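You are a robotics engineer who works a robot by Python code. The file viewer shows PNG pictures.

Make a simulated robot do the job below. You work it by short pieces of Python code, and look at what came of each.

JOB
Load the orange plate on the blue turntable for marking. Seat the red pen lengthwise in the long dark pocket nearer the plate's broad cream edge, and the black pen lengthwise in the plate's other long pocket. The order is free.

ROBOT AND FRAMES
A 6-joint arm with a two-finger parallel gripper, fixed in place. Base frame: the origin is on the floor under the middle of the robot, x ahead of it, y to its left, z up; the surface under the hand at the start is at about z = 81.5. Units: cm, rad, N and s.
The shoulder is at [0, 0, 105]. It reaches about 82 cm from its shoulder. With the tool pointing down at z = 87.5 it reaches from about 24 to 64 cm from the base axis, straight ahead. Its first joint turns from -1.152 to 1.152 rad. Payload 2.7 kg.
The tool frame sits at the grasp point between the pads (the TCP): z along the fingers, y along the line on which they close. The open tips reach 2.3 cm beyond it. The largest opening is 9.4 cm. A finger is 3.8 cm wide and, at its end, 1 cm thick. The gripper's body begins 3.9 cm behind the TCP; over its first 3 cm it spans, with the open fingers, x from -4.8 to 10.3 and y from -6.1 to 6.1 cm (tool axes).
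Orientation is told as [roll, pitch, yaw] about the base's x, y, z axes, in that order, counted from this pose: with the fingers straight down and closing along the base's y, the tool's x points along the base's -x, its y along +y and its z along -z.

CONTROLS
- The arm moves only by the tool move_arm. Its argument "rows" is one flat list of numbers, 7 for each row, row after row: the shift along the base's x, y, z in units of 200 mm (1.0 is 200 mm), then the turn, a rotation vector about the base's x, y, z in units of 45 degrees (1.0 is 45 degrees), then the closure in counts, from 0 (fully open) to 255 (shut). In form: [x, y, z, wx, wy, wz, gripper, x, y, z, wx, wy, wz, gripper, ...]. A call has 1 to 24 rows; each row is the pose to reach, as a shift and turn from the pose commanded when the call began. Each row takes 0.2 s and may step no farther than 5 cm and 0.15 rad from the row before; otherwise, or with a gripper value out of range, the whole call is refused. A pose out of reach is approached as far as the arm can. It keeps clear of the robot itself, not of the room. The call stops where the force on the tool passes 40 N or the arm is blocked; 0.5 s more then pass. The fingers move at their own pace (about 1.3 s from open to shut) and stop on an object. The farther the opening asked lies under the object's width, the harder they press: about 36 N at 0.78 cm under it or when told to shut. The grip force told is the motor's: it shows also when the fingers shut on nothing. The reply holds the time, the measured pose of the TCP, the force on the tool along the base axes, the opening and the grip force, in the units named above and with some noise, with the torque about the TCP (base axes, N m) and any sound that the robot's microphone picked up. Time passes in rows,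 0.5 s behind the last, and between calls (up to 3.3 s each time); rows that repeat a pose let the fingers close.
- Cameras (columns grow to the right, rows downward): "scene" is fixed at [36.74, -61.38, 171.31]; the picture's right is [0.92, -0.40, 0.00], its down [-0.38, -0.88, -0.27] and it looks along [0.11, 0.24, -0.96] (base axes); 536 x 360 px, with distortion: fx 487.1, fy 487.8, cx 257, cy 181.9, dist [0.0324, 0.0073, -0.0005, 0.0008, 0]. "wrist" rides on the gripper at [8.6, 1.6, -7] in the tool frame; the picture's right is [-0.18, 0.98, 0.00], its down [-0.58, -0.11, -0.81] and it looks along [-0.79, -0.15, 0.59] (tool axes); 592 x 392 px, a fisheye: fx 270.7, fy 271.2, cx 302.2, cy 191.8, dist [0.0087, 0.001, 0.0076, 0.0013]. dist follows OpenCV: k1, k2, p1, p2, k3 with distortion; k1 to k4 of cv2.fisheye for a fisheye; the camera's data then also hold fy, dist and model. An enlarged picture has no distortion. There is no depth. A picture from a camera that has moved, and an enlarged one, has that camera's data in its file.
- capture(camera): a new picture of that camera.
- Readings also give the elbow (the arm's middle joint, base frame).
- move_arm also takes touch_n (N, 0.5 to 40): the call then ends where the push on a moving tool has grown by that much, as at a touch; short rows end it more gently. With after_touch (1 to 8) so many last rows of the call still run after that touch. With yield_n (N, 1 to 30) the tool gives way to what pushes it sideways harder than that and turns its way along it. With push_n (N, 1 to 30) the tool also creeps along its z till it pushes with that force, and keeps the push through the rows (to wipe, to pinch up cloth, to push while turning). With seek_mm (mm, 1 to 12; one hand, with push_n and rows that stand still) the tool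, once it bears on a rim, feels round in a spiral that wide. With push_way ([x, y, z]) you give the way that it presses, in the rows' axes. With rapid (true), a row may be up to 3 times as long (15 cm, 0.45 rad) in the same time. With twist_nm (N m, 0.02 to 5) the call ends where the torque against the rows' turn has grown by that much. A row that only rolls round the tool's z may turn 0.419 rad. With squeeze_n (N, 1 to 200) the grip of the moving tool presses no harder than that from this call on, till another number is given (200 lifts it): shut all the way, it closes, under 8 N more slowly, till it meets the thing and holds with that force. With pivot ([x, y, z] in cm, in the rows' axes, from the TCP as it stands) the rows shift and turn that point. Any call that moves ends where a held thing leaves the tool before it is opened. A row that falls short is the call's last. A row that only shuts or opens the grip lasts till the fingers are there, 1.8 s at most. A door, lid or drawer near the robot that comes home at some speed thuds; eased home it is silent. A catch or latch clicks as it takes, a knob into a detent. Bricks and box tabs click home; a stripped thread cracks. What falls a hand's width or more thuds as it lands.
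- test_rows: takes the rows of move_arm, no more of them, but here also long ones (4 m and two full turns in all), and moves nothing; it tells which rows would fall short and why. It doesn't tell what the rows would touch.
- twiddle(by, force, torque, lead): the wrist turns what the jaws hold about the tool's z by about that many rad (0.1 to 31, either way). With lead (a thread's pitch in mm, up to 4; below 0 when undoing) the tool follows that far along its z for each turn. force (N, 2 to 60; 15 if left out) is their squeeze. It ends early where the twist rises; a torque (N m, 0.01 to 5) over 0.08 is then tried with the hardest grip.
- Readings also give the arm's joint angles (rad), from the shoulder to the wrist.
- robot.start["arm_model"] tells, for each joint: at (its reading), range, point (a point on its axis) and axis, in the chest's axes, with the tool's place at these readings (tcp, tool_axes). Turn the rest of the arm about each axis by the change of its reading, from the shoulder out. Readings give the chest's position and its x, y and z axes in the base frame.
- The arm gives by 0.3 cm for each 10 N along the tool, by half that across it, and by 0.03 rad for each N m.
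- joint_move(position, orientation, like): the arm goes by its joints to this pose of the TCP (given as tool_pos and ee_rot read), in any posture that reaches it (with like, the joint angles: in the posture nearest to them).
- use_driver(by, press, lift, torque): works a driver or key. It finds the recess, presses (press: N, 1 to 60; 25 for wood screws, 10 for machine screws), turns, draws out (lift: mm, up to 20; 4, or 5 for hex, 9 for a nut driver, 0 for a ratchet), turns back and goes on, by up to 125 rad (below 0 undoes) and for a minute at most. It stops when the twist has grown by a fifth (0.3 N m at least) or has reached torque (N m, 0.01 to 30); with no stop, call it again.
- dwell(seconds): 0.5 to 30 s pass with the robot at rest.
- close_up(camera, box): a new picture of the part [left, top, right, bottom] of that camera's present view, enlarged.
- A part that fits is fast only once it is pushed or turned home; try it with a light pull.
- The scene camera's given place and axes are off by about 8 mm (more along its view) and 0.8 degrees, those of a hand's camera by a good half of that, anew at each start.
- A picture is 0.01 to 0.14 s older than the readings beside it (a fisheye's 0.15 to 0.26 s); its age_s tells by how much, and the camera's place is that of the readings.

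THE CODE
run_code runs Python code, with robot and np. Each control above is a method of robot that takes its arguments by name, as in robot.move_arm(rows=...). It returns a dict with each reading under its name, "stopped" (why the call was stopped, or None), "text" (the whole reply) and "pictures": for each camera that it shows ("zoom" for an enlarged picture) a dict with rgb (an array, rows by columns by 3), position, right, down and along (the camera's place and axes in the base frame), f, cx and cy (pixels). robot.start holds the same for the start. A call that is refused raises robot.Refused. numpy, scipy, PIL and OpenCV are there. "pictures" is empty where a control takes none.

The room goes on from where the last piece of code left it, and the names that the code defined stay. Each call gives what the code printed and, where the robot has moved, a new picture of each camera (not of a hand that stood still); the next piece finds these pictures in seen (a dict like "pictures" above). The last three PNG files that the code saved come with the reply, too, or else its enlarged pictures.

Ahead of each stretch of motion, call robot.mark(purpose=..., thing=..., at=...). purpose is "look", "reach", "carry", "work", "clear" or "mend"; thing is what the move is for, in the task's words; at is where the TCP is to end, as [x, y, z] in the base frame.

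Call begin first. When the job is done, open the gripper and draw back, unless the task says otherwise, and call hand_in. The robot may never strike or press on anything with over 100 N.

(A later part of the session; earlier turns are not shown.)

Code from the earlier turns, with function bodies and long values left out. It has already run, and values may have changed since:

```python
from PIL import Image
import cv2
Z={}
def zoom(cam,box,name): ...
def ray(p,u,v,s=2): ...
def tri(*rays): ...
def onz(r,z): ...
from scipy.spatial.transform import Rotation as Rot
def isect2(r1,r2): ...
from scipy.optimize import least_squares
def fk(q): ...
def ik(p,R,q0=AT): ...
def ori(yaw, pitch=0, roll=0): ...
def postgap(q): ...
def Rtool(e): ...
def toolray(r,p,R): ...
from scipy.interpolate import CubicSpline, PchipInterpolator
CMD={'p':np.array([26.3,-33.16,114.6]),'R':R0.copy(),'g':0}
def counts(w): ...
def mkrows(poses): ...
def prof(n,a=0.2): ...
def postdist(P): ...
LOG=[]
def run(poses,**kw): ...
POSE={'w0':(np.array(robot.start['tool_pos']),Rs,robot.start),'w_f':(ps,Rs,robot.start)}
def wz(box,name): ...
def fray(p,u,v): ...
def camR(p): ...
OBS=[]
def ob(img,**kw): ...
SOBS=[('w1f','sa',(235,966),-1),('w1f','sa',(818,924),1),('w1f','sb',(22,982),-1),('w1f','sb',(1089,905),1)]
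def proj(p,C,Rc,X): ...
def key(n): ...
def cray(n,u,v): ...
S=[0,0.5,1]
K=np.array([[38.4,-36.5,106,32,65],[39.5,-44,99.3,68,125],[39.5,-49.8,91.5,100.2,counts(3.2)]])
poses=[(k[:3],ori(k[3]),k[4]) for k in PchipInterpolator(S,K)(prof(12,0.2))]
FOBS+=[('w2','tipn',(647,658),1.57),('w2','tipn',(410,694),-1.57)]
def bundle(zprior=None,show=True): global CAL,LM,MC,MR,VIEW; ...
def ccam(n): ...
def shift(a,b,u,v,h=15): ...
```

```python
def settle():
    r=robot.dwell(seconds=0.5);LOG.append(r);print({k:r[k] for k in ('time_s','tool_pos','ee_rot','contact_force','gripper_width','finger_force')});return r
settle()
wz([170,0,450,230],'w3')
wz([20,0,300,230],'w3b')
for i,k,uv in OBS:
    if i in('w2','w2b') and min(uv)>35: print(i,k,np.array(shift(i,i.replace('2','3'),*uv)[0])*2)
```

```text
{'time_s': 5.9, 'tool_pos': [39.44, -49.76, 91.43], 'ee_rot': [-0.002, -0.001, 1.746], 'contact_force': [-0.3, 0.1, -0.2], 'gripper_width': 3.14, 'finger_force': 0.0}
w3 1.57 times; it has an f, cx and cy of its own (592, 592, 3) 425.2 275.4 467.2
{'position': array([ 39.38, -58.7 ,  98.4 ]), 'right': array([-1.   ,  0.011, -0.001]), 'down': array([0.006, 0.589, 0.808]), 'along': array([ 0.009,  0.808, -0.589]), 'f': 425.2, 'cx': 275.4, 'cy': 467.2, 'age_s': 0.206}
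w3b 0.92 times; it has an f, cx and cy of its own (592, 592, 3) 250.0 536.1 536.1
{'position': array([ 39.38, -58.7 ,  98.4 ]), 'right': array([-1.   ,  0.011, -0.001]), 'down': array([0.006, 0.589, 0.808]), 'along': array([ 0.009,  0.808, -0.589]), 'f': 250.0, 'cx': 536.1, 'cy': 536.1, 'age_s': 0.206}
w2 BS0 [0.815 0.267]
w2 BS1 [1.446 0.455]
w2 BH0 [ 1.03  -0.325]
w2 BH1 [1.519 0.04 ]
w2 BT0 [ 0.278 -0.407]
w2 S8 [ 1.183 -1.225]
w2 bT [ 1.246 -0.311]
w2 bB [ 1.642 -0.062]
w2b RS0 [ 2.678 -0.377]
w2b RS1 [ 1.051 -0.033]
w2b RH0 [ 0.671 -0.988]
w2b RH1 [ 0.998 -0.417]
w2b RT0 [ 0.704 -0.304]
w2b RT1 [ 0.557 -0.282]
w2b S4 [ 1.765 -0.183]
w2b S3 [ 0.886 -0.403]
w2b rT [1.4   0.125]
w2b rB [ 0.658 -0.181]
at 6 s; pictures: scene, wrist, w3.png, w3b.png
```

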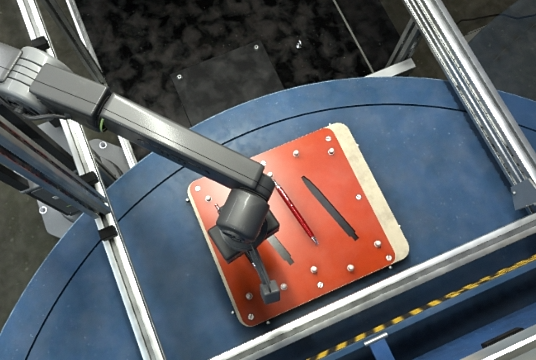

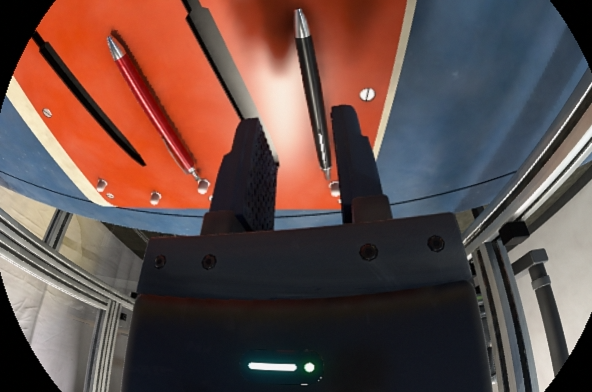

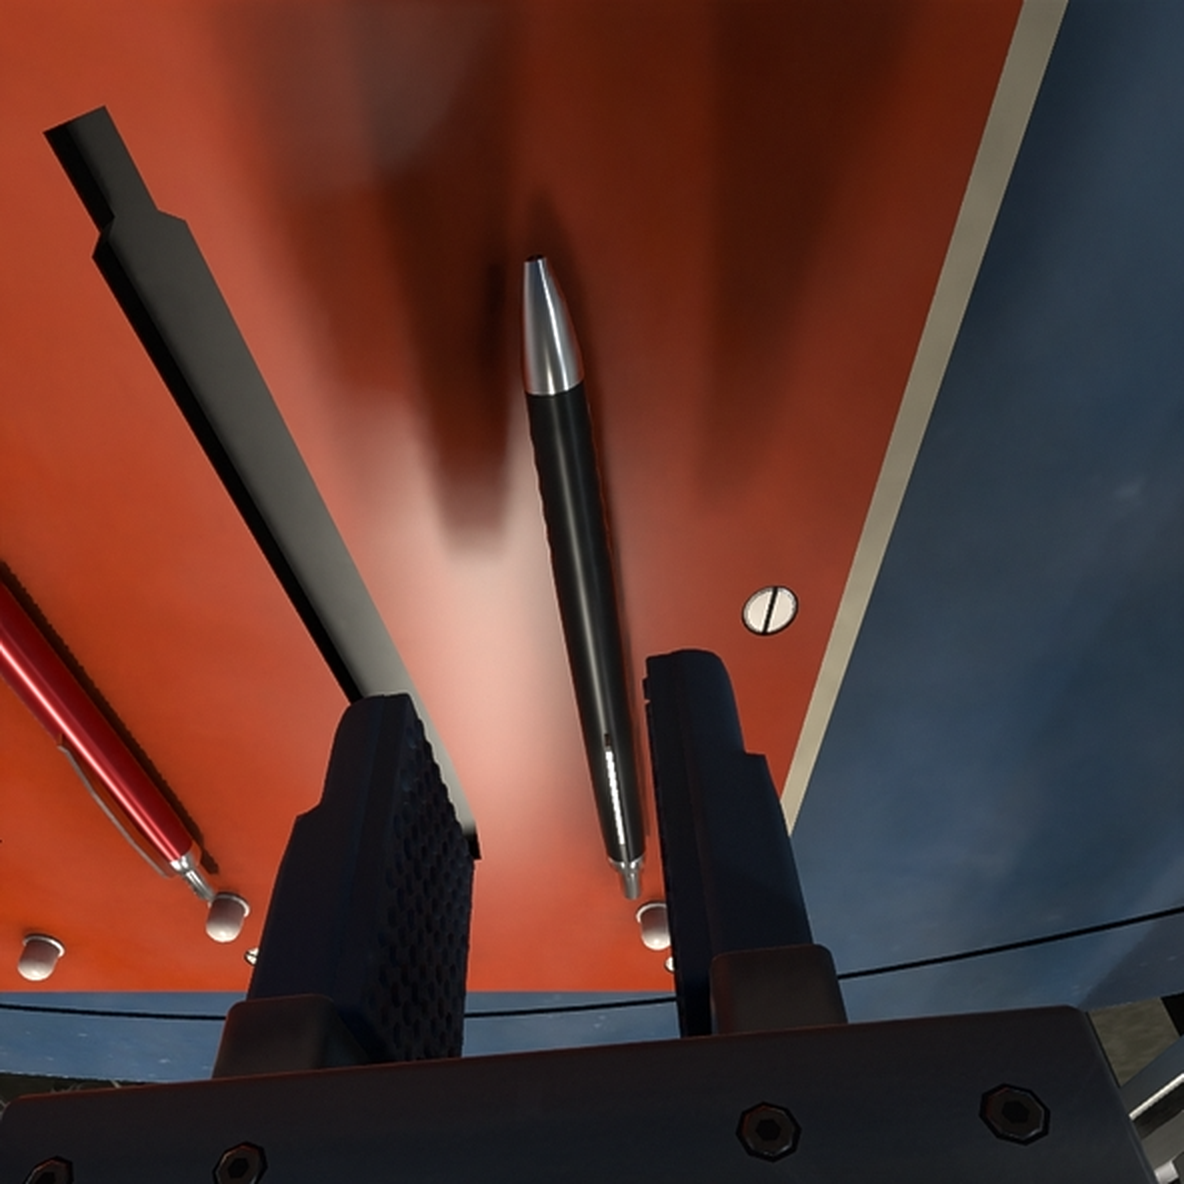

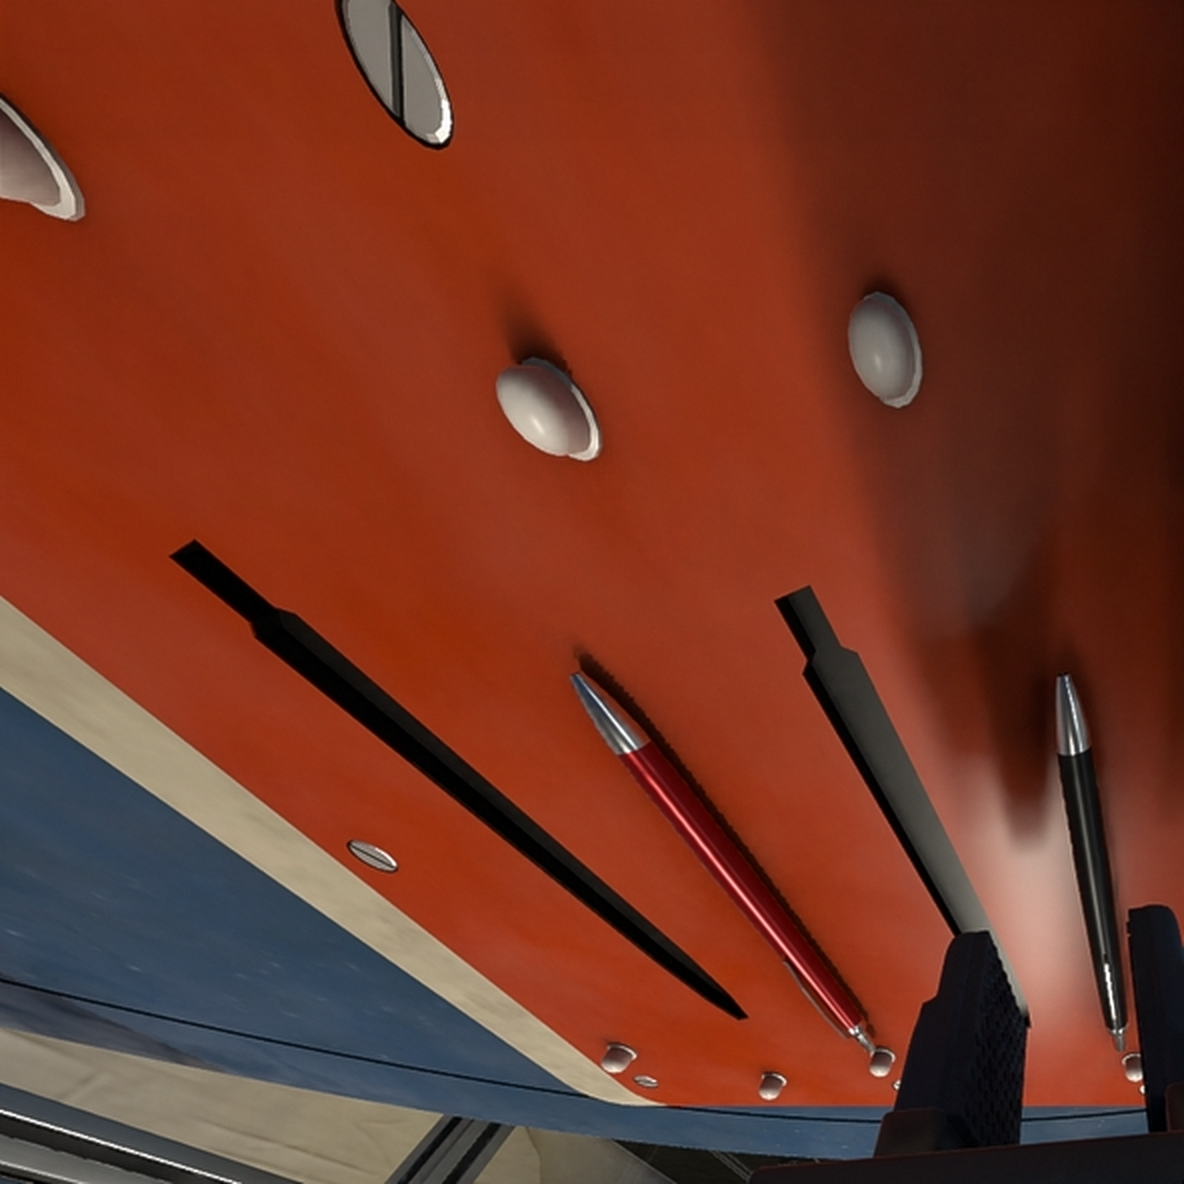

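```python
OBS=[o for o in OBS if o[0] not in('w2','w2b')]
del POSE['w2'],POSE['w2b']
ob('w3',BS0=(105,105),BS1=(43,132),BH0=(186,221),BH1=(92,258),BT0=(481,858),S8=(770,610),bT=(535,259),bB=(632,892))
ob('w3b',RS0=(195,540),RS1=(169,557),RH0=(294,613),RH1=(254,637),RT0=(748,1016),RT1=(739,1019),S4=(372,856),S3=(646,1082),rT=(574,676),rB=(871,1049))
FOBS=[(('w3' if i=='w2' else i),k,uv,y) for i,k,uv,y in FOBS]
LOOSE={key('w1'):10}
def bundle(zprior=None,show=True):
    global MC,MR,CAL,LM,VIEW
    wn={key(n):n for n in POSE}
    MC=np.mean([POSE[n][1].T@(Z[n]['position']-POSE[n][0]) for n in wn.values()],0)
    MR=Rot.from_matrix([POSE[n][1].T@camR(Z[n]) for n in wn.values()]).mean().as_matrix()
    names=sorted({k for _,k,_ in OBS});X0=[];vk=list(wn);nv=len(vk);o=23+6*nv
    for k in names:
        i,_,uv=[o_ for o_ in OBS if o_[1]==k][0];X0.append(onz(ray(Z[i],*uv),83.5))
    x0=np.r_[np.zeros(12),83.5,1.9,2.3,1.9,-2.3,2.3,2.2,-4.5,2.3,4,-4.5,np.zeros(6*nv),np.ravel(X0)]
    RC={n:camR(Z[n]) for n in Z};lw=np.array([LOOSE.get(k,1) for k in vk])[:,None]
    def cam(n,x):
        if n in POSE: j=23+6*vk.index(key(n));c=x[:6]+x[j:j+6]
        else: c=x[6:12]
        return Z[n]['position']+RC[n]@c[:3],RC[n]@Rot.from_rotvec(c[3:]).as_matrix()
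    def f(x,det=False):
        L=dict(zip(names,x[o:].reshape(-1,3)));res=[];cams={n:cam(n,x) for n in {o_[0] for o_ in OBS}}
        for i,k,uv in OBS:
            e=proj(Z[i],*cams[i],L[k])-uv;res+=list(e/(2 if k[0].islower() else 1))
            if det and np.abs(e).max()>2.5: print('  big',i,k,e)
        C=MC+MR@x[:3];Rc=MR@Rot.from_rotvec(x[3:6]).as_matrix()
        for i,k,uv,y in FOBS:
            a=x[13:15] if k=='tipn' else x[15:17];e=proj(Z[i],C,Rc,np.array([a[0],y+0.04*np.sign(y),a[1]]))-uv;res+=list(e/4)
            if det and np.abs(e).max()>3: print('  f',i,k,e)
        for i,k,uv,s in SOBS:
            a=x[17:20] if k=='sa' else x[20:23];e=proj(Z[i],C,Rc,a*[1,s,1])-uv;res+=list(e/4)
        for k in names:
            if k[0] in 'BR': res.append((L[k][2]-x[12])/0.02)
            if k[0]=='S': res.append((L[k][2]-x[12]-0.05)/0.05)
        if zprior: res.append((x[12]-zprior[0])/zprior[1])
        res+=[(x[13]-1.85)/0.15,(x[14]-2.25)/0.15,(x[17]-2.3)/1,(x[20]-2.3)/1]
        res+=list(x[:3]/0.35)+list(x[3:6]/0.007)+list(x[6:9]/0.9)+list(x[9:12]/0.012)
        res+=list((x[23:o].reshape(-1,6)/[.05,.05,.05,.002,.002,.002]/lw).ravel())
        return np.array(res)
    s=least_squares(f,x0,loss='soft_l1',f_scale=2,x_scale='jac');x=s.x;f(x,show)
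    sd=np.sqrt(np.diag(np.linalg.inv(s.jac.T@s.jac)))
    CAL=x;LM=dict(zip(names,x[o:].reshape(-1,3)));VIEW=dict(zip(vk,x[23:o].reshape(-1,6)))
    print('rms',np.sqrt(np.mean(s.fun**2)),'wrist',x[:6],'scene',x[6:12],'z',x[12],sd[12],'hand',x[13:23],'MC',MC);print(x[23:o].reshape(-1,6))
    for k,e in zip(names,sd[o:].reshape(-1,3)):
        if k[0]!='S': print(k,LM[k],e)
bundle()
def seg(a,b): d=b-a;return (a+b)/2,np.degrees(np.arctan2(d[1],d[0])),np.linalg.norm(d)
def pocket(c): return seg((LM[c+'S0']+LM[c+'S1'])/2,(LM[c+'T0']+LM[c+'T1'])/2)
print(seg(LM['bB'],LM['bT']),seg(LM['rB'],LM['rT']),pocket('B'),pocket('R'),sep='\n')
# pocket depth, pen width
o,d=cray('w3',107,252);t=np.linalg.lstsq(d[:2,None],(LM['BH1']-o)[:2],rcond=None)[0][0];print('floor',o+t*d,LM['BH1'])
for a,b in [((526,393),(583,386)),((542,510),(606,504)),((560,620),(620,615))]:
    A,B=onz(cray('w3',*a),CAL[12]+.6),onz(cray('w3',*b),CAL[12]+.6);print((A+B)/2,np.linalg.norm(A-B))
```

```text
big w1 bB [-0.414  2.639]
  f w1f topn [-3.096 -0.504]
  f w3 tipn [-3.4    0.235]
rms 0.5609335374938149 wrist [ 0.01   0.119 -0.437 -0.     0.004 -0.   ] scene [-0.446  0.939  0.323 -0.     0.005  0.008] z 83.67112833978763 0.18475242451410687 hand [ 1.87   2.294  1.92  -2.753  2.549  2.175 -4.676  2.614  3.921 -4.709] MC [ 8.616  1.578 -6.961]
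[[-0.011 -0.009 -0.007  0.    -0.001  0.   ]
 [ 0.281  0.291 -0.269  0.008 -0.01   0.016]
 [-0.016  0.005  0.006 -0.     0.     0.   ]]
BH0 [ 44.498 -55.278  83.678] [0.076 0.104 0.185]
BH1 [ 45.975 -54.884  83.674] [0.081 0.104 0.185]
BS0 [ 45.126 -56.456  83.668] [0.08  0.109 0.186]
BS1 [ 46.03  -56.213  83.675] [0.083 0.108 0.185]
BT0 [ 41.352 -41.813  83.672] [0.065 0.075 0.185]
BT1 [ 41.895 -41.681  83.675] [0.067 0.075 0.186]
RH0 [ 56.98  -56.081  83.675] [0.128 0.121 0.186]
RH1 [ 58.411 -55.687  83.671] [0.134 0.122 0.186]
RS0 [ 57.617 -57.223  83.662] [0.132 0.126 0.186]
RS1 [ 58.481 -56.992  83.672] [0.136 0.126 0.186]
RT0 [ 53.846 -42.615  83.667] [0.109 0.09  0.186]
RT1 [ 54.369 -42.484  83.679] [0.112 0.091 0.186]
bB [ 37.295 -41.046  84.286] [0.064 0.077 0.189]
bT [ 39.59  -55.012  84.4  ] [0.066 0.103 0.193]
rB [ 48.754 -41.159  84.357] [0.097 0.086 0.201]
rT [ 51.033 -55.101  84.358] [0.108 0.112 0.199]
(array([ 38.443, -48.029,  84.343]), np.float64(-80.67122387018831), np.float64(14.15414751376267))
(array([ 49.894, -48.13 ,  84.358]), np.float64(-80.71340073096263), np.float64(14.126888696309235))
(array([ 43.601, -49.041,  83.673]), np.float64(105.16840246817665), np.float64(15.113736691932262))
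(array([ 56.078, -49.828,  83.67 ]), np.float64(105.15070170278909), np.float64(15.082075735613694))
floor [ 45.934 -54.818  83.227] [ 45.975 -54.884  83.674]
[ 39.35  -53.341  84.271] 0.8818071551336414
[ 39.024 -51.523  84.271] 1.0975397760363295
[ 38.688 -49.397  84.271] 1.1487020519134405
at 6 s; pictures: none, as the robot has not moved
```

```python
def line(p,R,g,n,a=0.3,g0=None):
    p=np.array(p,float);rv=Rot.from_matrix(R@CMD['R'].T).as_rotvec()
    return [(CMD['p']+(p-CMD['p'])*s,Rot.from_rotvec(rv*s).as_matrix()@CMD['R'],g if g0 is None else g0+(g-g0)*s) for s in (prof(n,a) if a else np.arange(1,n+1)/n)]
robot.mark(purpose='reach',thing='black pen',at=[38.85,-50.2,86.2])
g=CMD['g']
r=run(line([38.87,-50.2,86.75],ori(99.4),g,6))
r=run(line([38.87,-50.2,85.55],ori(99.4),g,12,0),touch_n=2)
```

```text
rows 6 max step 1.14 0.003
time_s: 7.4
tool_pos: [38.84, -50.28, 86.78]
ee_rot: [-0.001, -0.002, 1.735]
contact_force: [0.1, 0.4, -0.3]
ft_torque: [0.02, -0.01, 0.0]
gripper_width: 3.14
finger_force: 0.0
joint angles: [0.836, 1.328, 0.0, 0.515, 0.003, 1.299, -2.574]
elbow: [21.15, -23.61, 109.89]
joints allow a turn about the tool's z of: [5.585, -0.349]
chest position: [0.1, -0.01, 105.02]
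chest axes: [[1.0, 0.0, 0.0], [0.0, 1.0, 0.0], [0.0, 0.0, 1.0]]
cmd [ 38.87 -50.2   86.75] err [-0.03 -0.08  0.03] [ 0.122 -0.038  0.008]
rows 12 max step 0.1 0.0
time_s: 9.7
tool_pos: [38.98, -50.16, 86.04]
ee_rot: [-0.001, -0.002, 1.735]
contact_force: [-0.6, 0.0, -0.3]
ft_torque: [0.01, 0.01, -0.02]
gripper_width: 3.14
finger_force: 0.0
joint angles: [0.836, 1.344, 0.0, 0.508, 0.002, 1.292, -2.573]
elbow: [21.39, -23.67, 109.53]
joints allow a turn about the tool's z of: [5.585, -0.349]
chest position: [0.1, -0.01, 105.02]
chest axes: [[1.0, 0.0, 0.0], [0.0, 1.0, 0.0], [0.0, 0.0, 1.0]]
stopped in row 9: the force on the tool changed by as much as was asked; the commanded pose now lies on the row's line, as far along as the tool got
cmd [ 38.98 -50.16  86.04] err [0. 0. 0.] [0. 0. 0.]
at 10 s; pictures: scene, wrist
```

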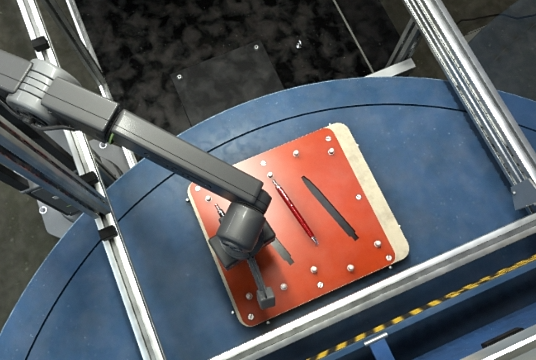

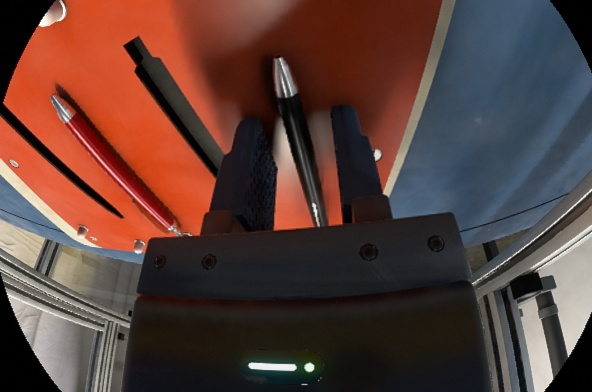

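```python
CMD['p']=np.array([38.87,-50.2,86.02]);CMD['R']=ori(99.4)
wz([110,20,410,240],'w4')
def overlay(n,extra={}):
    im=cv2.resize(Z[n]['rgb'],None,fx=2,fy=2,interpolation=cv2.INTER_LANCZOS4)
    im=(255*(im/255.)**0.7).astype(np.uint8)
    C,Rc=ccam(n)
    for k,X in {**LM,**extra}.items():
        if (Rc.T@(X-C))[2]<=0: continue
        u,v=proj(Z[n],C,Rc,X)
        if 0<u<im.shape[1] and 0<v<im.shape[0]:
            cv2.circle(im,(int(round(u)),int(round(v))),7,(0,255,0),1);print(k,round(u),round(v),end='; ')
    print();Image.fromarray(im).save(n+'.png')
overlay('w4')
print(Z['w4']['position']-POSE['w4'][1]@MC)
```

```text
w4 1.45 times; it has an f, cx and cy of its own (592, 592, 3) 393.0 399.6 431.7
{'position': array([ 38.7 , -59.03,  92.89]), 'right': array([-1.   ,  0.021, -0.002]), 'down': array([0.011, 0.589, 0.808]), 'along': array([ 0.018,  0.808, -0.589]), 'f': 393.0, 'cx': 399.6, 'cy': 431.7, 'age_s': 0.19}
BH0 296 400; BH1 190 438; BS0 174 278; BS1 103 308; BT0 706 967; BT1 685 970; RT0 195 956; RT1 177 959; S1 922 1047; S2 487 1045; S3 35 1041; S8 1012 764; bB 866 1002; bT 724 448; rB 417 1006; 
[ 38.853 -50.257  85.948]
at 10 s; pictures: w4.png
```

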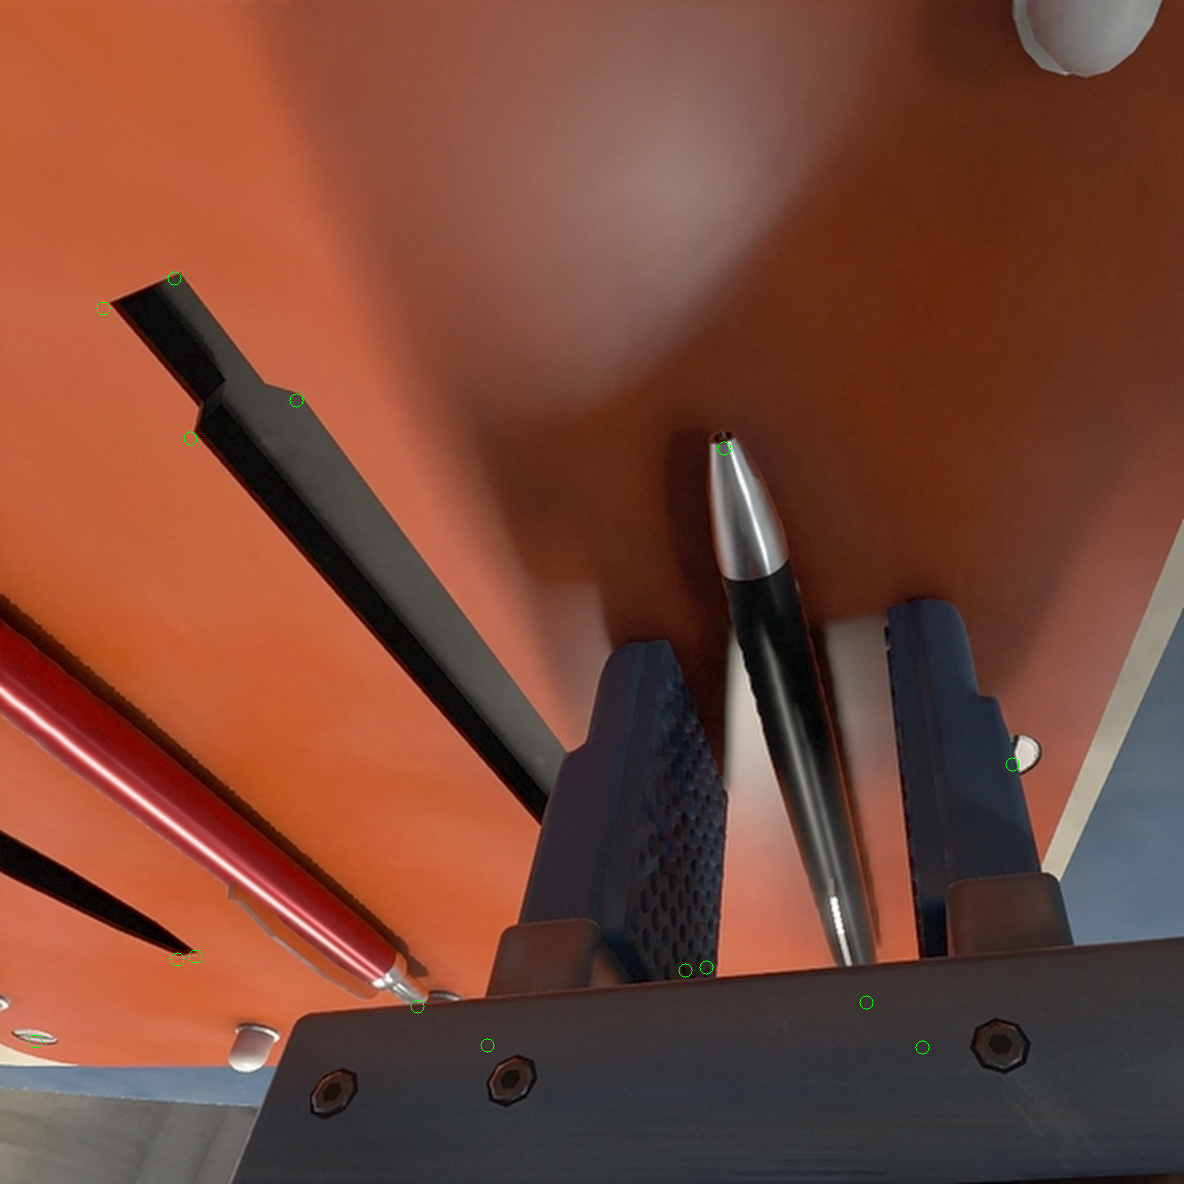

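```python
ob('w4',BS0=(180,272),BS1=(111,302),BH0=(300,393),BH1=(195,431),RT0=(198,954),S3=(35,1037),bT=(723,437))
robot.mark(purpose='reach',thing='black pen',at=[38.87,-50.2,86.2])
p=np.array([38.87,-50.2,86.2])
r=run([(p,ori(99.4),CMD['g']),(p,ori(99.4),255)],squeeze_n=15)
wz([200,30,400,240],'w5')
bundle(zprior=(83.68,0.08))
```

```text
rows 2 max step 0.18 0
time_s: 11.6
tool_pos: [38.98, -50.14, 86.31]
ee_rot: [-0.001, -0.002, 1.735]
contact_force: [-0.3, 0.6, -0.2]
ft_torque: [-0.02, 0.02, -0.02]
gripper_width: 1.02
finger_force: 19.2
joint angles: [0.834, 1.34, 0.0, 0.508, 0.002, 1.295, -2.573]
elbow: [21.31, -23.66, 109.69]
joints allow a turn about the tool's z of: [5.585, -0.349]
chest position: [0.1, -0.01, 105.02]
chest axes: [[1.0, 0.0, 0.0], [0.0, 1.0, 0.0], [0.0, 0.0, 1.0]]
cmd [ 38.87 -50.2   86.2 ] err [0.11 0.06 0.11] [ 0.122 -0.038  0.008]
w5 2.42 times; it has an f, cx and cy of its own (592, 592, 3) 655.3 302.9 468.2
{'position': array([ 38.76, -59.07,  93.28]), 'right': array([-1.   ,  0.019, -0.002]), 'down': array([0.01 , 0.59 , 0.807]), 'along': array([ 0.016,  0.807, -0.59 ]), 'f': 655.3, 'cx': 302.9, 'cy': 468.2, 'age_s': 0.182}
  big w1 bB [-0.45   2.567]
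  f w3 tipn [-3.387  0.185]
rms 0.5704900843087886 wrist [-0.055  0.192 -0.472  0.001  0.005 -0.   ] scene [-0.365  0.892  0.238 -0.001  0.004  0.007] z 83.66317565008855 0.07309249484921587 hand [ 1.911  2.249  1.959 -2.808  2.614  2.166 -4.746  2.669  3.911 -4.774] MC [ 8.66   1.625 -6.948]
[[-0.005 -0.007 -0.008 -0.    -0.     0.   ]
 [ 0.34   0.237 -0.234  0.006 -0.01   0.015]
 [-0.008 -0.045  0.023 -0.     0.    -0.   ]
 [-0.007  0.052 -0.026  0.001 -0.     0.   ]
 [-0.     0.    -0.    -0.     0.     0.   ]]
BH0 [ 44.548 -55.286  83.668] [0.063 0.091 0.075]
BH1 [ 46.025 -54.89   83.664] [0.067 0.091 0.075]
BS0 [ 45.175 -56.46   83.66 ] [0.066 0.094 0.075]
BS1 [ 46.077 -56.213  83.665] [0.069 0.094 0.075]
BT0 [ 41.378 -41.809  83.664] [0.054 0.07  0.075]
BT1 [ 41.922 -41.675  83.667] [0.056 0.07  0.075]
RH0 [ 57.042 -56.073  83.667] [0.107 0.106 0.075]
RH1 [ 58.472 -55.677  83.663] [0.113 0.108 0.075]
RS0 [ 57.68  -57.215  83.654] [0.111 0.11  0.075]
RS1 [ 58.545 -56.983  83.664] [0.114 0.111 0.075]
RT0 [ 53.875 -42.586  83.668] [0.091 0.084 0.075]
RT1 [ 54.408 -42.464  83.67 ] [0.094 0.084 0.076]
bB [ 37.316 -41.045  84.283] [0.055 0.074 0.096]
bT [ 39.646 -55.031  84.363] [0.052 0.092 0.089]
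rB [ 48.787 -41.144  84.348] [0.084 0.08  0.111]
rT [ 51.088 -55.098  84.352] [0.093 0.098 0.108]
at 12 s; pictures: scene, wrist, w5.png
```

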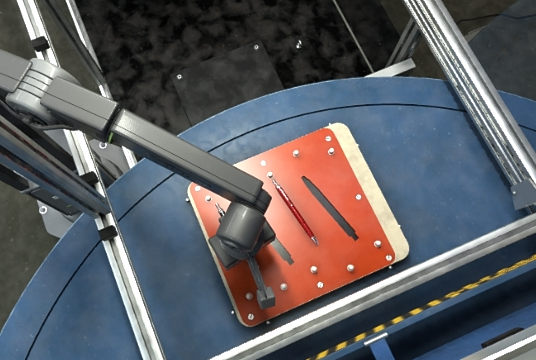

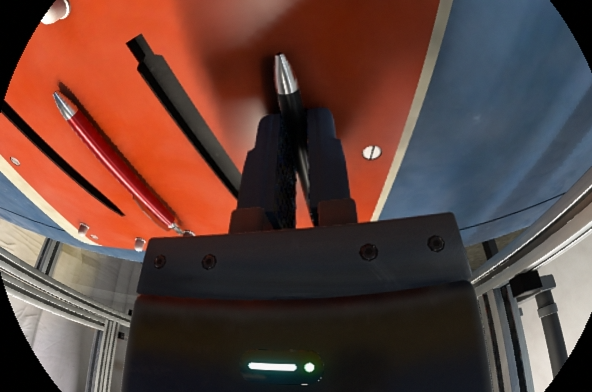

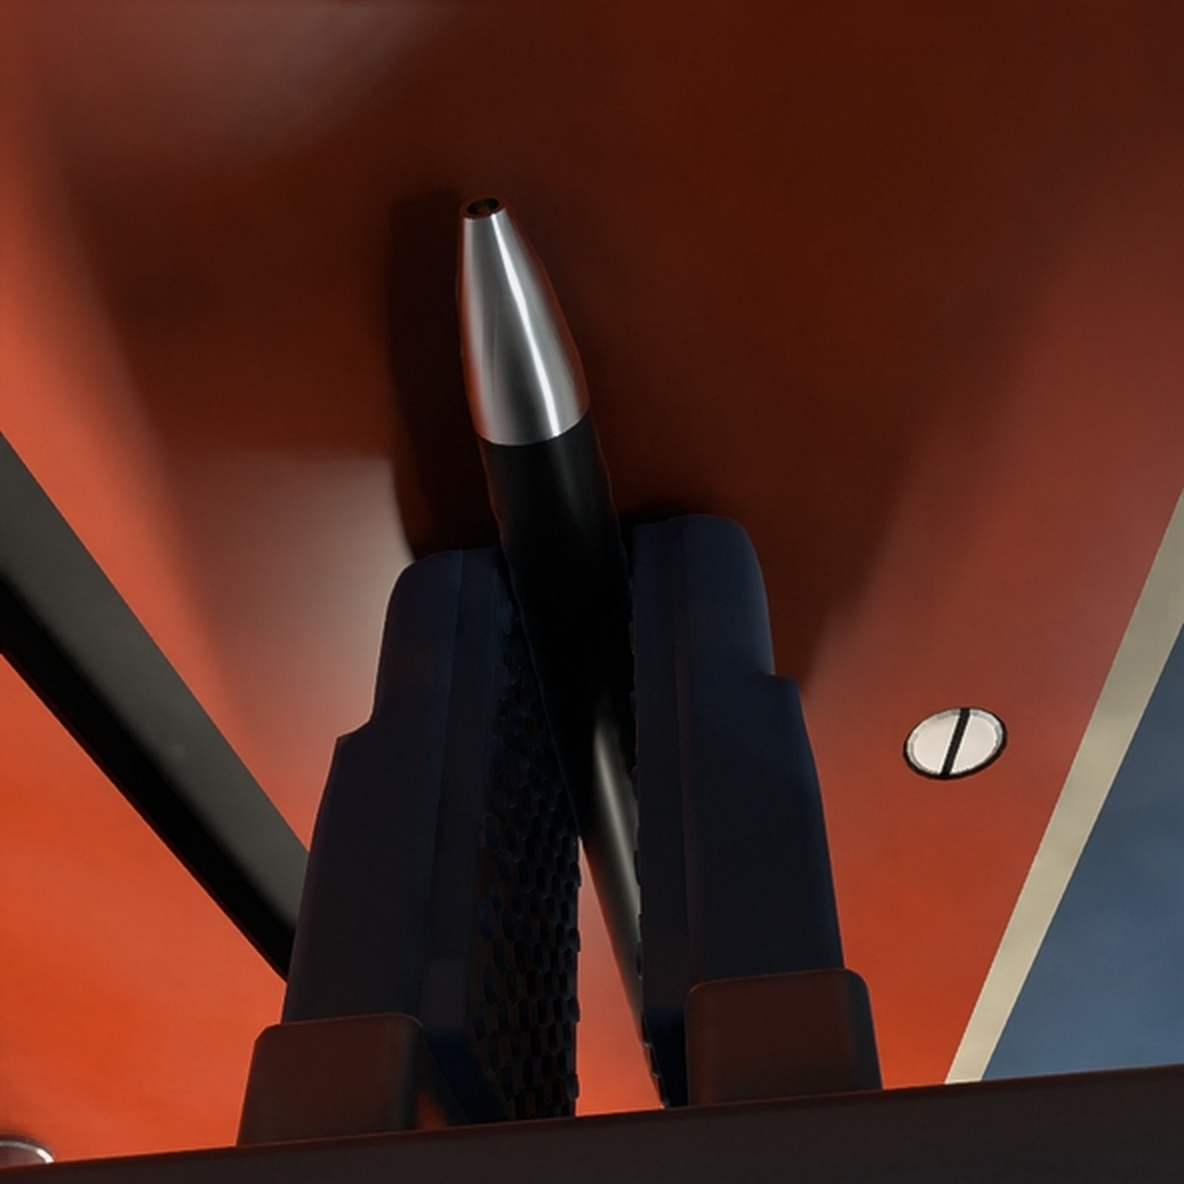

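```python
robot.mark(purpose='carry',thing='black pen',at=[43.03,-46.8,86.05])
r=run(line([39.0,-49.9,89.2],ori(98.5),255,4))
if r['stopped'] is None and r['gripper_width']>0.8:
    S=[0,0.35,0.7,1]
    K=np.array([[39.0,-49.9,89.2,98.5],[40.2,-48.3,90.3,37.8],[41.8,-47.1,89.9,-22.8],[43.03,-46.8,88.0,-74.84]])
    poses=[(k[:3],ori(k[3]),255) for k in PchipInterpolator(S,K)(prof(24,0.12))]
    r=run(poses)
    settle()
    wz([150,0,430,240],'w6');overlay('w6')
    wz([330,0,592,260],'w6b');overlay('w6b')
```

```text
rows 4 max step 1.07 0.006
time_s: 12.8
tool_pos: [39.04, -49.87, 89.34]
ee_rot: [-0.002, -0.001, 1.718]
contact_force: [-0.4, 0.3, 0.0]
ft_torque: [-0.01, -0.02, -0.01]
gripper_width: 1.01
finger_force: 19.8
joint angles: [0.831, 1.278, 0.0, 0.538, 0.002, 1.326, -2.55]
elbow: [21.12, -23.17, 111.45]
joints allow a turn about the tool's z of: [5.411, -0.349]
chest position: [0.1, -0.01, 105.02]
chest axes: [[1.0, 0.0, 0.0], [0.0, 1.0, 0.0], [0.0, 0.0, 1.0]]
cmd [ 39.  -49.9  89.2] err [0.04 0.03 0.14] [ 0.074 -0.105 -0.066]
rows 24 max step 0.42 0.143
time_s: 17.9
tool_pos: [43.12, -46.75, 88.16]
ee_rot: [-0.003, -0.003, -1.306]
contact_force: [-0.5, 0.3, 0.1]
ft_torque: [0.01, 0.01, 0.01]
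gripper_width: 0.0
finger_force: 7.1
joint angles: [0.75, 1.311, 0.0, 0.51, -0.003, 1.316, 0.559]
elbow: [23.48, -21.69, 110.47]
joints allow a turn about the tool's z of: [2.443, -3.491]
chest position: [0.1, -0.01, 105.02]
chest axes: [[1.0, 0.0, 0.0], [0.0, 1.0, 0.0], [0.0, 0.0, 1.0]]
stopped in row 24: the held thing left the tool; the commanded pose is now the measured one
cmd [ 43.12 -46.75  88.16] err [0. 0. 0.] [0. 0. 0.]
{'time_s': 18.5, 'tool_pos': [43.12, -46.75, 88.16], 'ee_rot': [-0.002, -0.006, -1.305], 'contact_force': [-0.2, -0.4, 0.1], 'gripper_width': 0.0, 'finger_force': 16.6}
w6 1.57 times; it has an f, cx and cy of its own (592, 592, 3) 424.4 327.8 459.4
{'position': array([ 42.31, -38.08,  95.  ]), 'right': array([ 0.997,  0.079, -0.002]), 'down': array([ 0.048, -0.586,  0.809]), 'along': array([ 0.063, -0.806, -0.588]), 'f': 424.4, 'cx': 327.8, 'cy': 459.4, 'age_s': 0.182}
BH0 689 953; BH1 751 947; BS0 708 979; BS1 744 976; BT0 555 312; BT1 601 303; RH0 1151 991; RS0 1150 1013; S5 1184 1096; S6 793 1072; S7 360 1057; S8 218 745; bB 157 212; bT 486 962; rT 953 984; 
w6b 0.85 times; it has an f, cx and cy of its own (592, 592, 3) 230.8 96.9 494.8
{'position': array([ 42.31, -38.08,  95.  ]), 'right': array([ 0.997,  0.079, -0.002]), 'down': array([ 0.048, -0.586,  0.809]), 'along': array([ 0.063, -0.806, -0.588]), 'f': 230.8, 'cx': 96.9, 'cy': 494.8, 'age_s': 0.182}
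BH0 212 1009; BH1 246 1005; BS0 222 1023; BS1 242 1021; BT0 139 660; BT1 164 655; RH0 464 1029; RH1 496 1026; RS0 463 1041; RS1 482 1039; RT0 641 744; RT1 665 741; S2 621 340; S4 662 958; S5 481 1086; S6 269 1073; S7 33 1065; bT 102 1013; rB 492 670; rT 356 1025;
at 18 s; pictures: scene, wrist, w6.png, w6b.png
```

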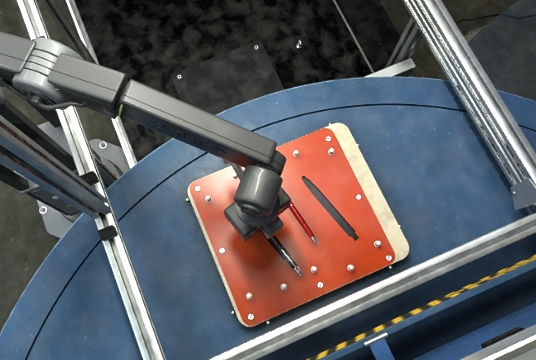

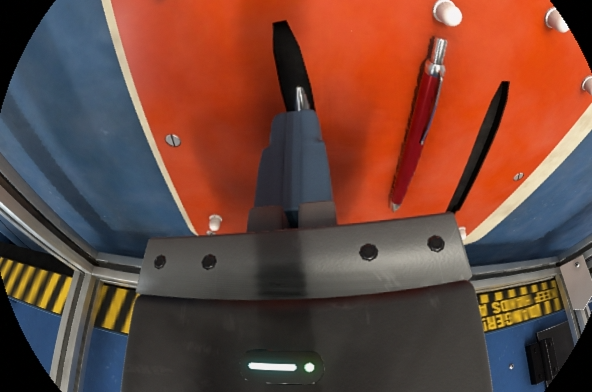

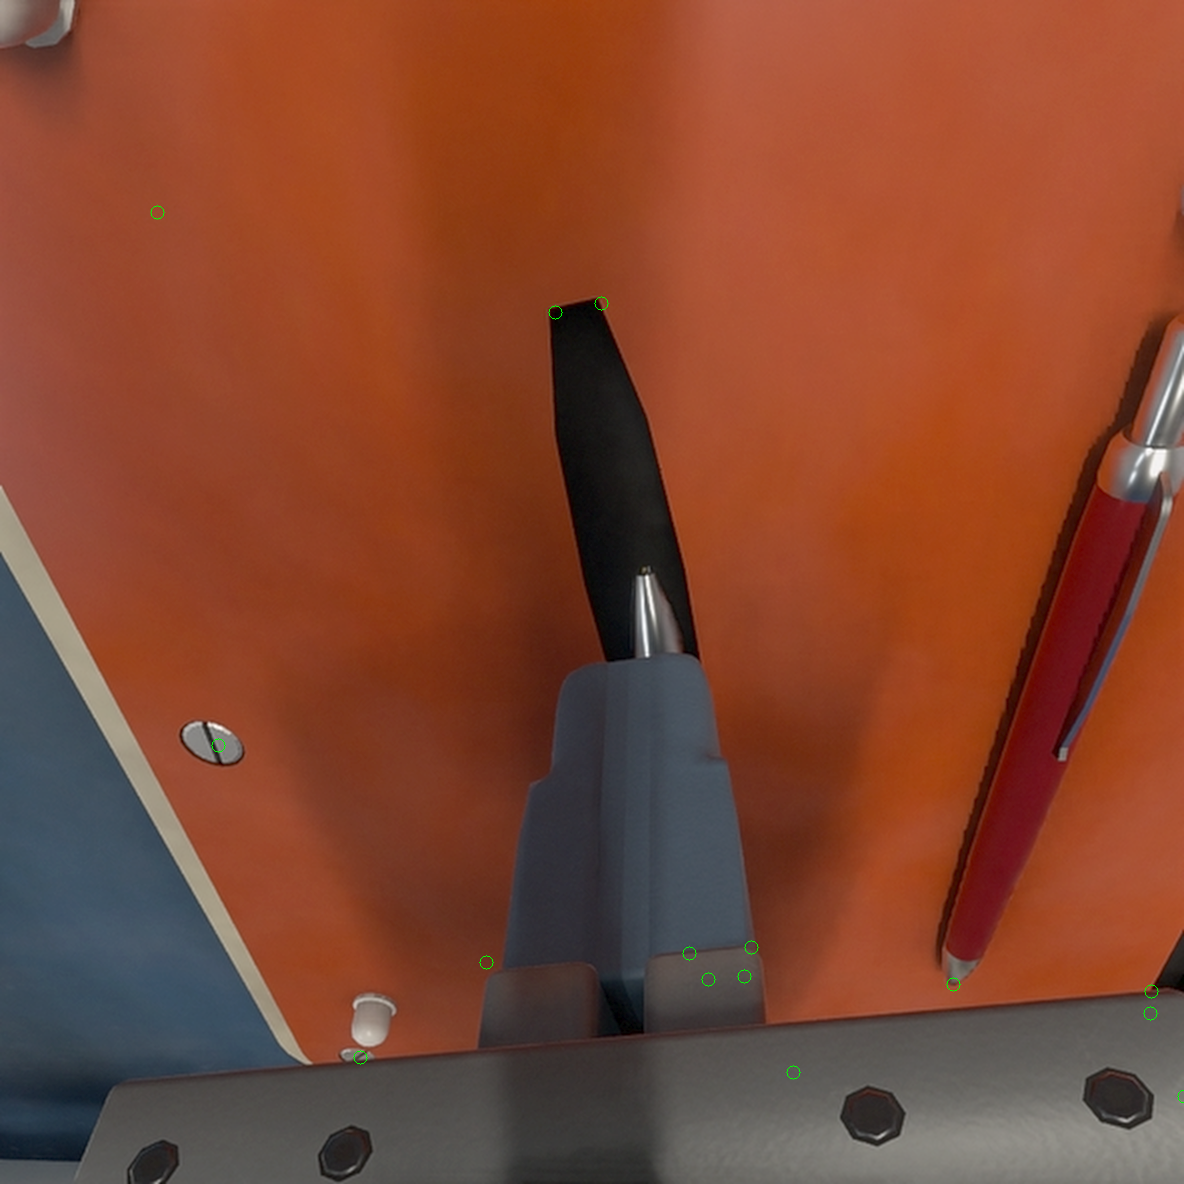

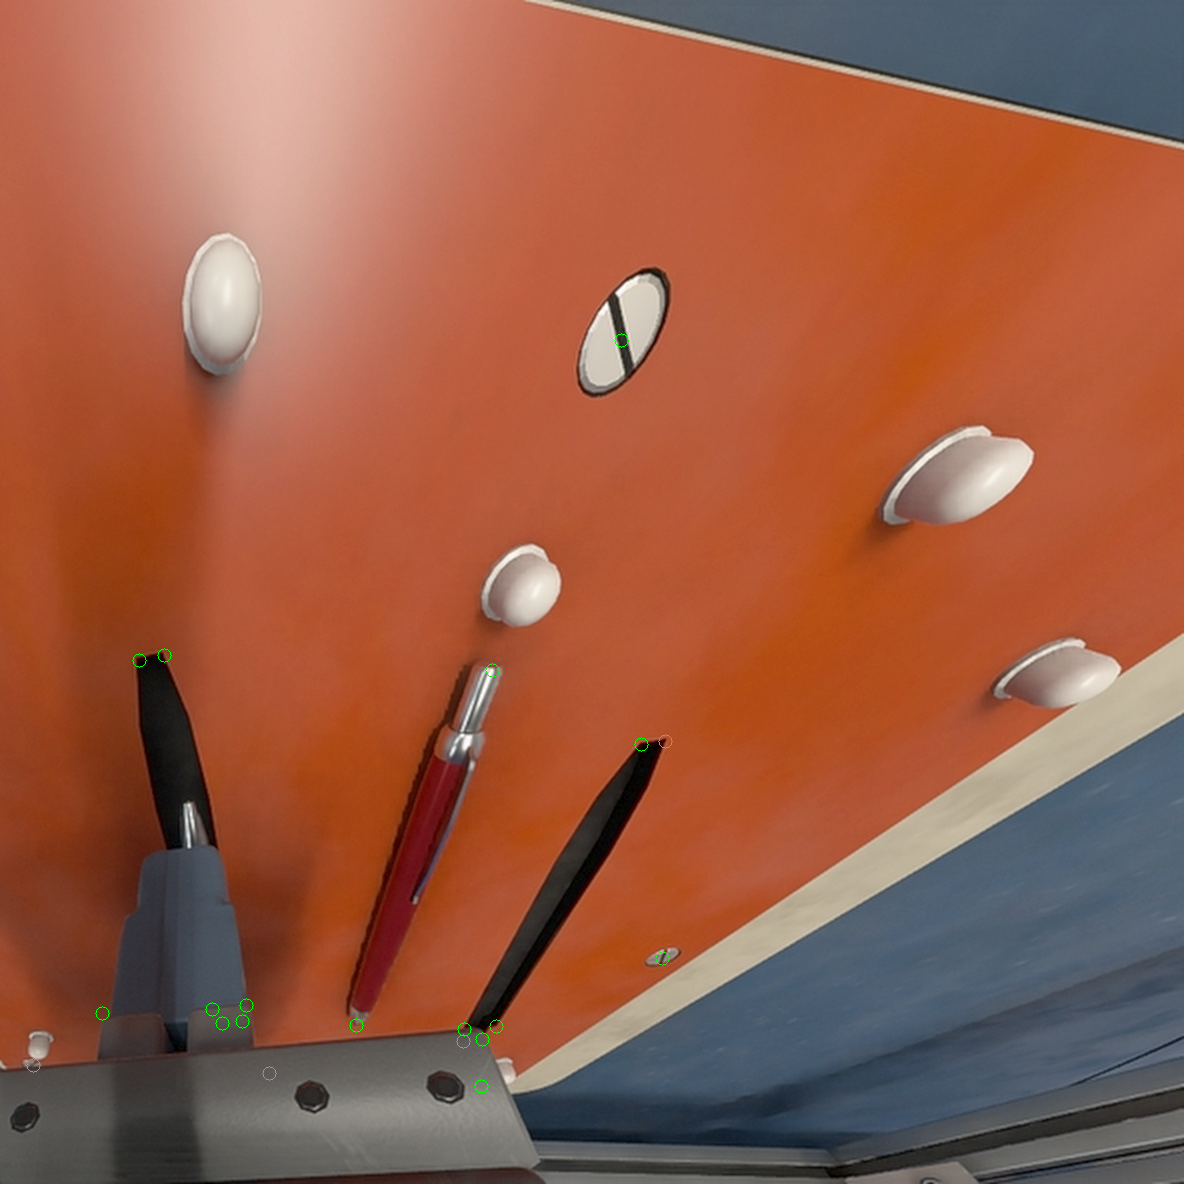

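```python
zoom('scene',[245,215,335,290],'s6')
wz([255,10,345,125],'w6c')
ob('w6',BT0=(549,308),BT1=(597,297),S8=(212,743),S7=(356,1055))
ob('w6b',S2=(622,337),S4=(662,957),RT0=(641,742),RT1=(666,738),rB=(491,668))
bundle(zprior=(83.68,0.08))
```

```text
s6 4.78 times; it has an f, cx and cy of its own (357, 536, 3) 2326.3 110.7 -157.7
w6c 4.01 times; it has an f, cx and cy of its own (592, 592, 3) 1084.2 306.5 864.1
{'position': array([ 42.31, -38.08,  95.  ]), 'right': array([ 0.997,  0.079, -0.002]), 'down': array([ 0.048, -0.586,  0.809]), 'along': array([ 0.063, -0.806, -0.588]), 'f': 1084.2, 'cx': 306.5, 'cy': 864.1, 'age_s': 0.182}
  big w1 bB [-0.489  2.694]
  f w3 tipn [-3.387  0.198]
rms 0.569879798463335 wrist [-0.023  0.193 -0.458  0.     0.005  0.001] scene [-0.602  0.999  0.222  0.001  0.007  0.008] z 83.66505895169915 0.07206323647631706 hand [ 1.872  2.255  1.912 -2.795  2.581  2.164 -4.735  2.641  3.906 -4.765] MC [ 8.639  1.601 -6.939]
[[-0.008 -0.016 -0.015  0.    -0.     0.   ]
 [ 0.32   0.244 -0.272  0.007 -0.01   0.016]
 [-0.009 -0.031  0.019 -0.    -0.    -0.   ]
 [-0.012  0.063 -0.024  0.001 -0.     0.   ]
 [ 0.    -0.     0.     0.    -0.     0.   ]
 [ 0.005 -0.008  0.014 -0.001  0.001  0.   ]]
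BH0 [ 44.524 -55.265  83.67 ] [0.046 0.046 0.074]
BH1 [ 46.002 -54.87   83.666] [0.048 0.047 0.074]
BS0 [ 45.149 -56.44   83.662] [0.049 0.048 0.074]
BS1 [ 46.052 -56.194  83.666] [0.05  0.049 0.074]
BT0 [ 41.367 -41.79   83.677] [0.039 0.039 0.074]
BT1 [ 41.923 -41.644  83.666] [0.039 0.04  0.074]
RH0 [ 57.023 -56.067  83.668] [0.077 0.072 0.074]
RH1 [ 58.456 -55.673  83.664] [0.081 0.075 0.074]
RS0 [ 57.661 -57.211  83.655] [0.081 0.075 0.074]
RS1 [ 58.526 -56.98   83.665] [0.083 0.077 0.074]
RT0 [ 53.877 -42.566  83.67 ] [0.063 0.061 0.074]
RT1 [ 54.416 -42.437  83.668] [0.065 0.062 0.074]
bB [ 37.308 -41.016  84.299] [0.048 0.049 0.096]
bT [ 39.621 -55.004  84.366] [0.042 0.047 0.088]
rB [ 48.774 -41.132  84.367] [0.062 0.054 0.098]
rT [ 51.065 -55.085  84.357] [0.072 0.061 0.107]
at 18 s; pictures: s6.png, w6c.png
```

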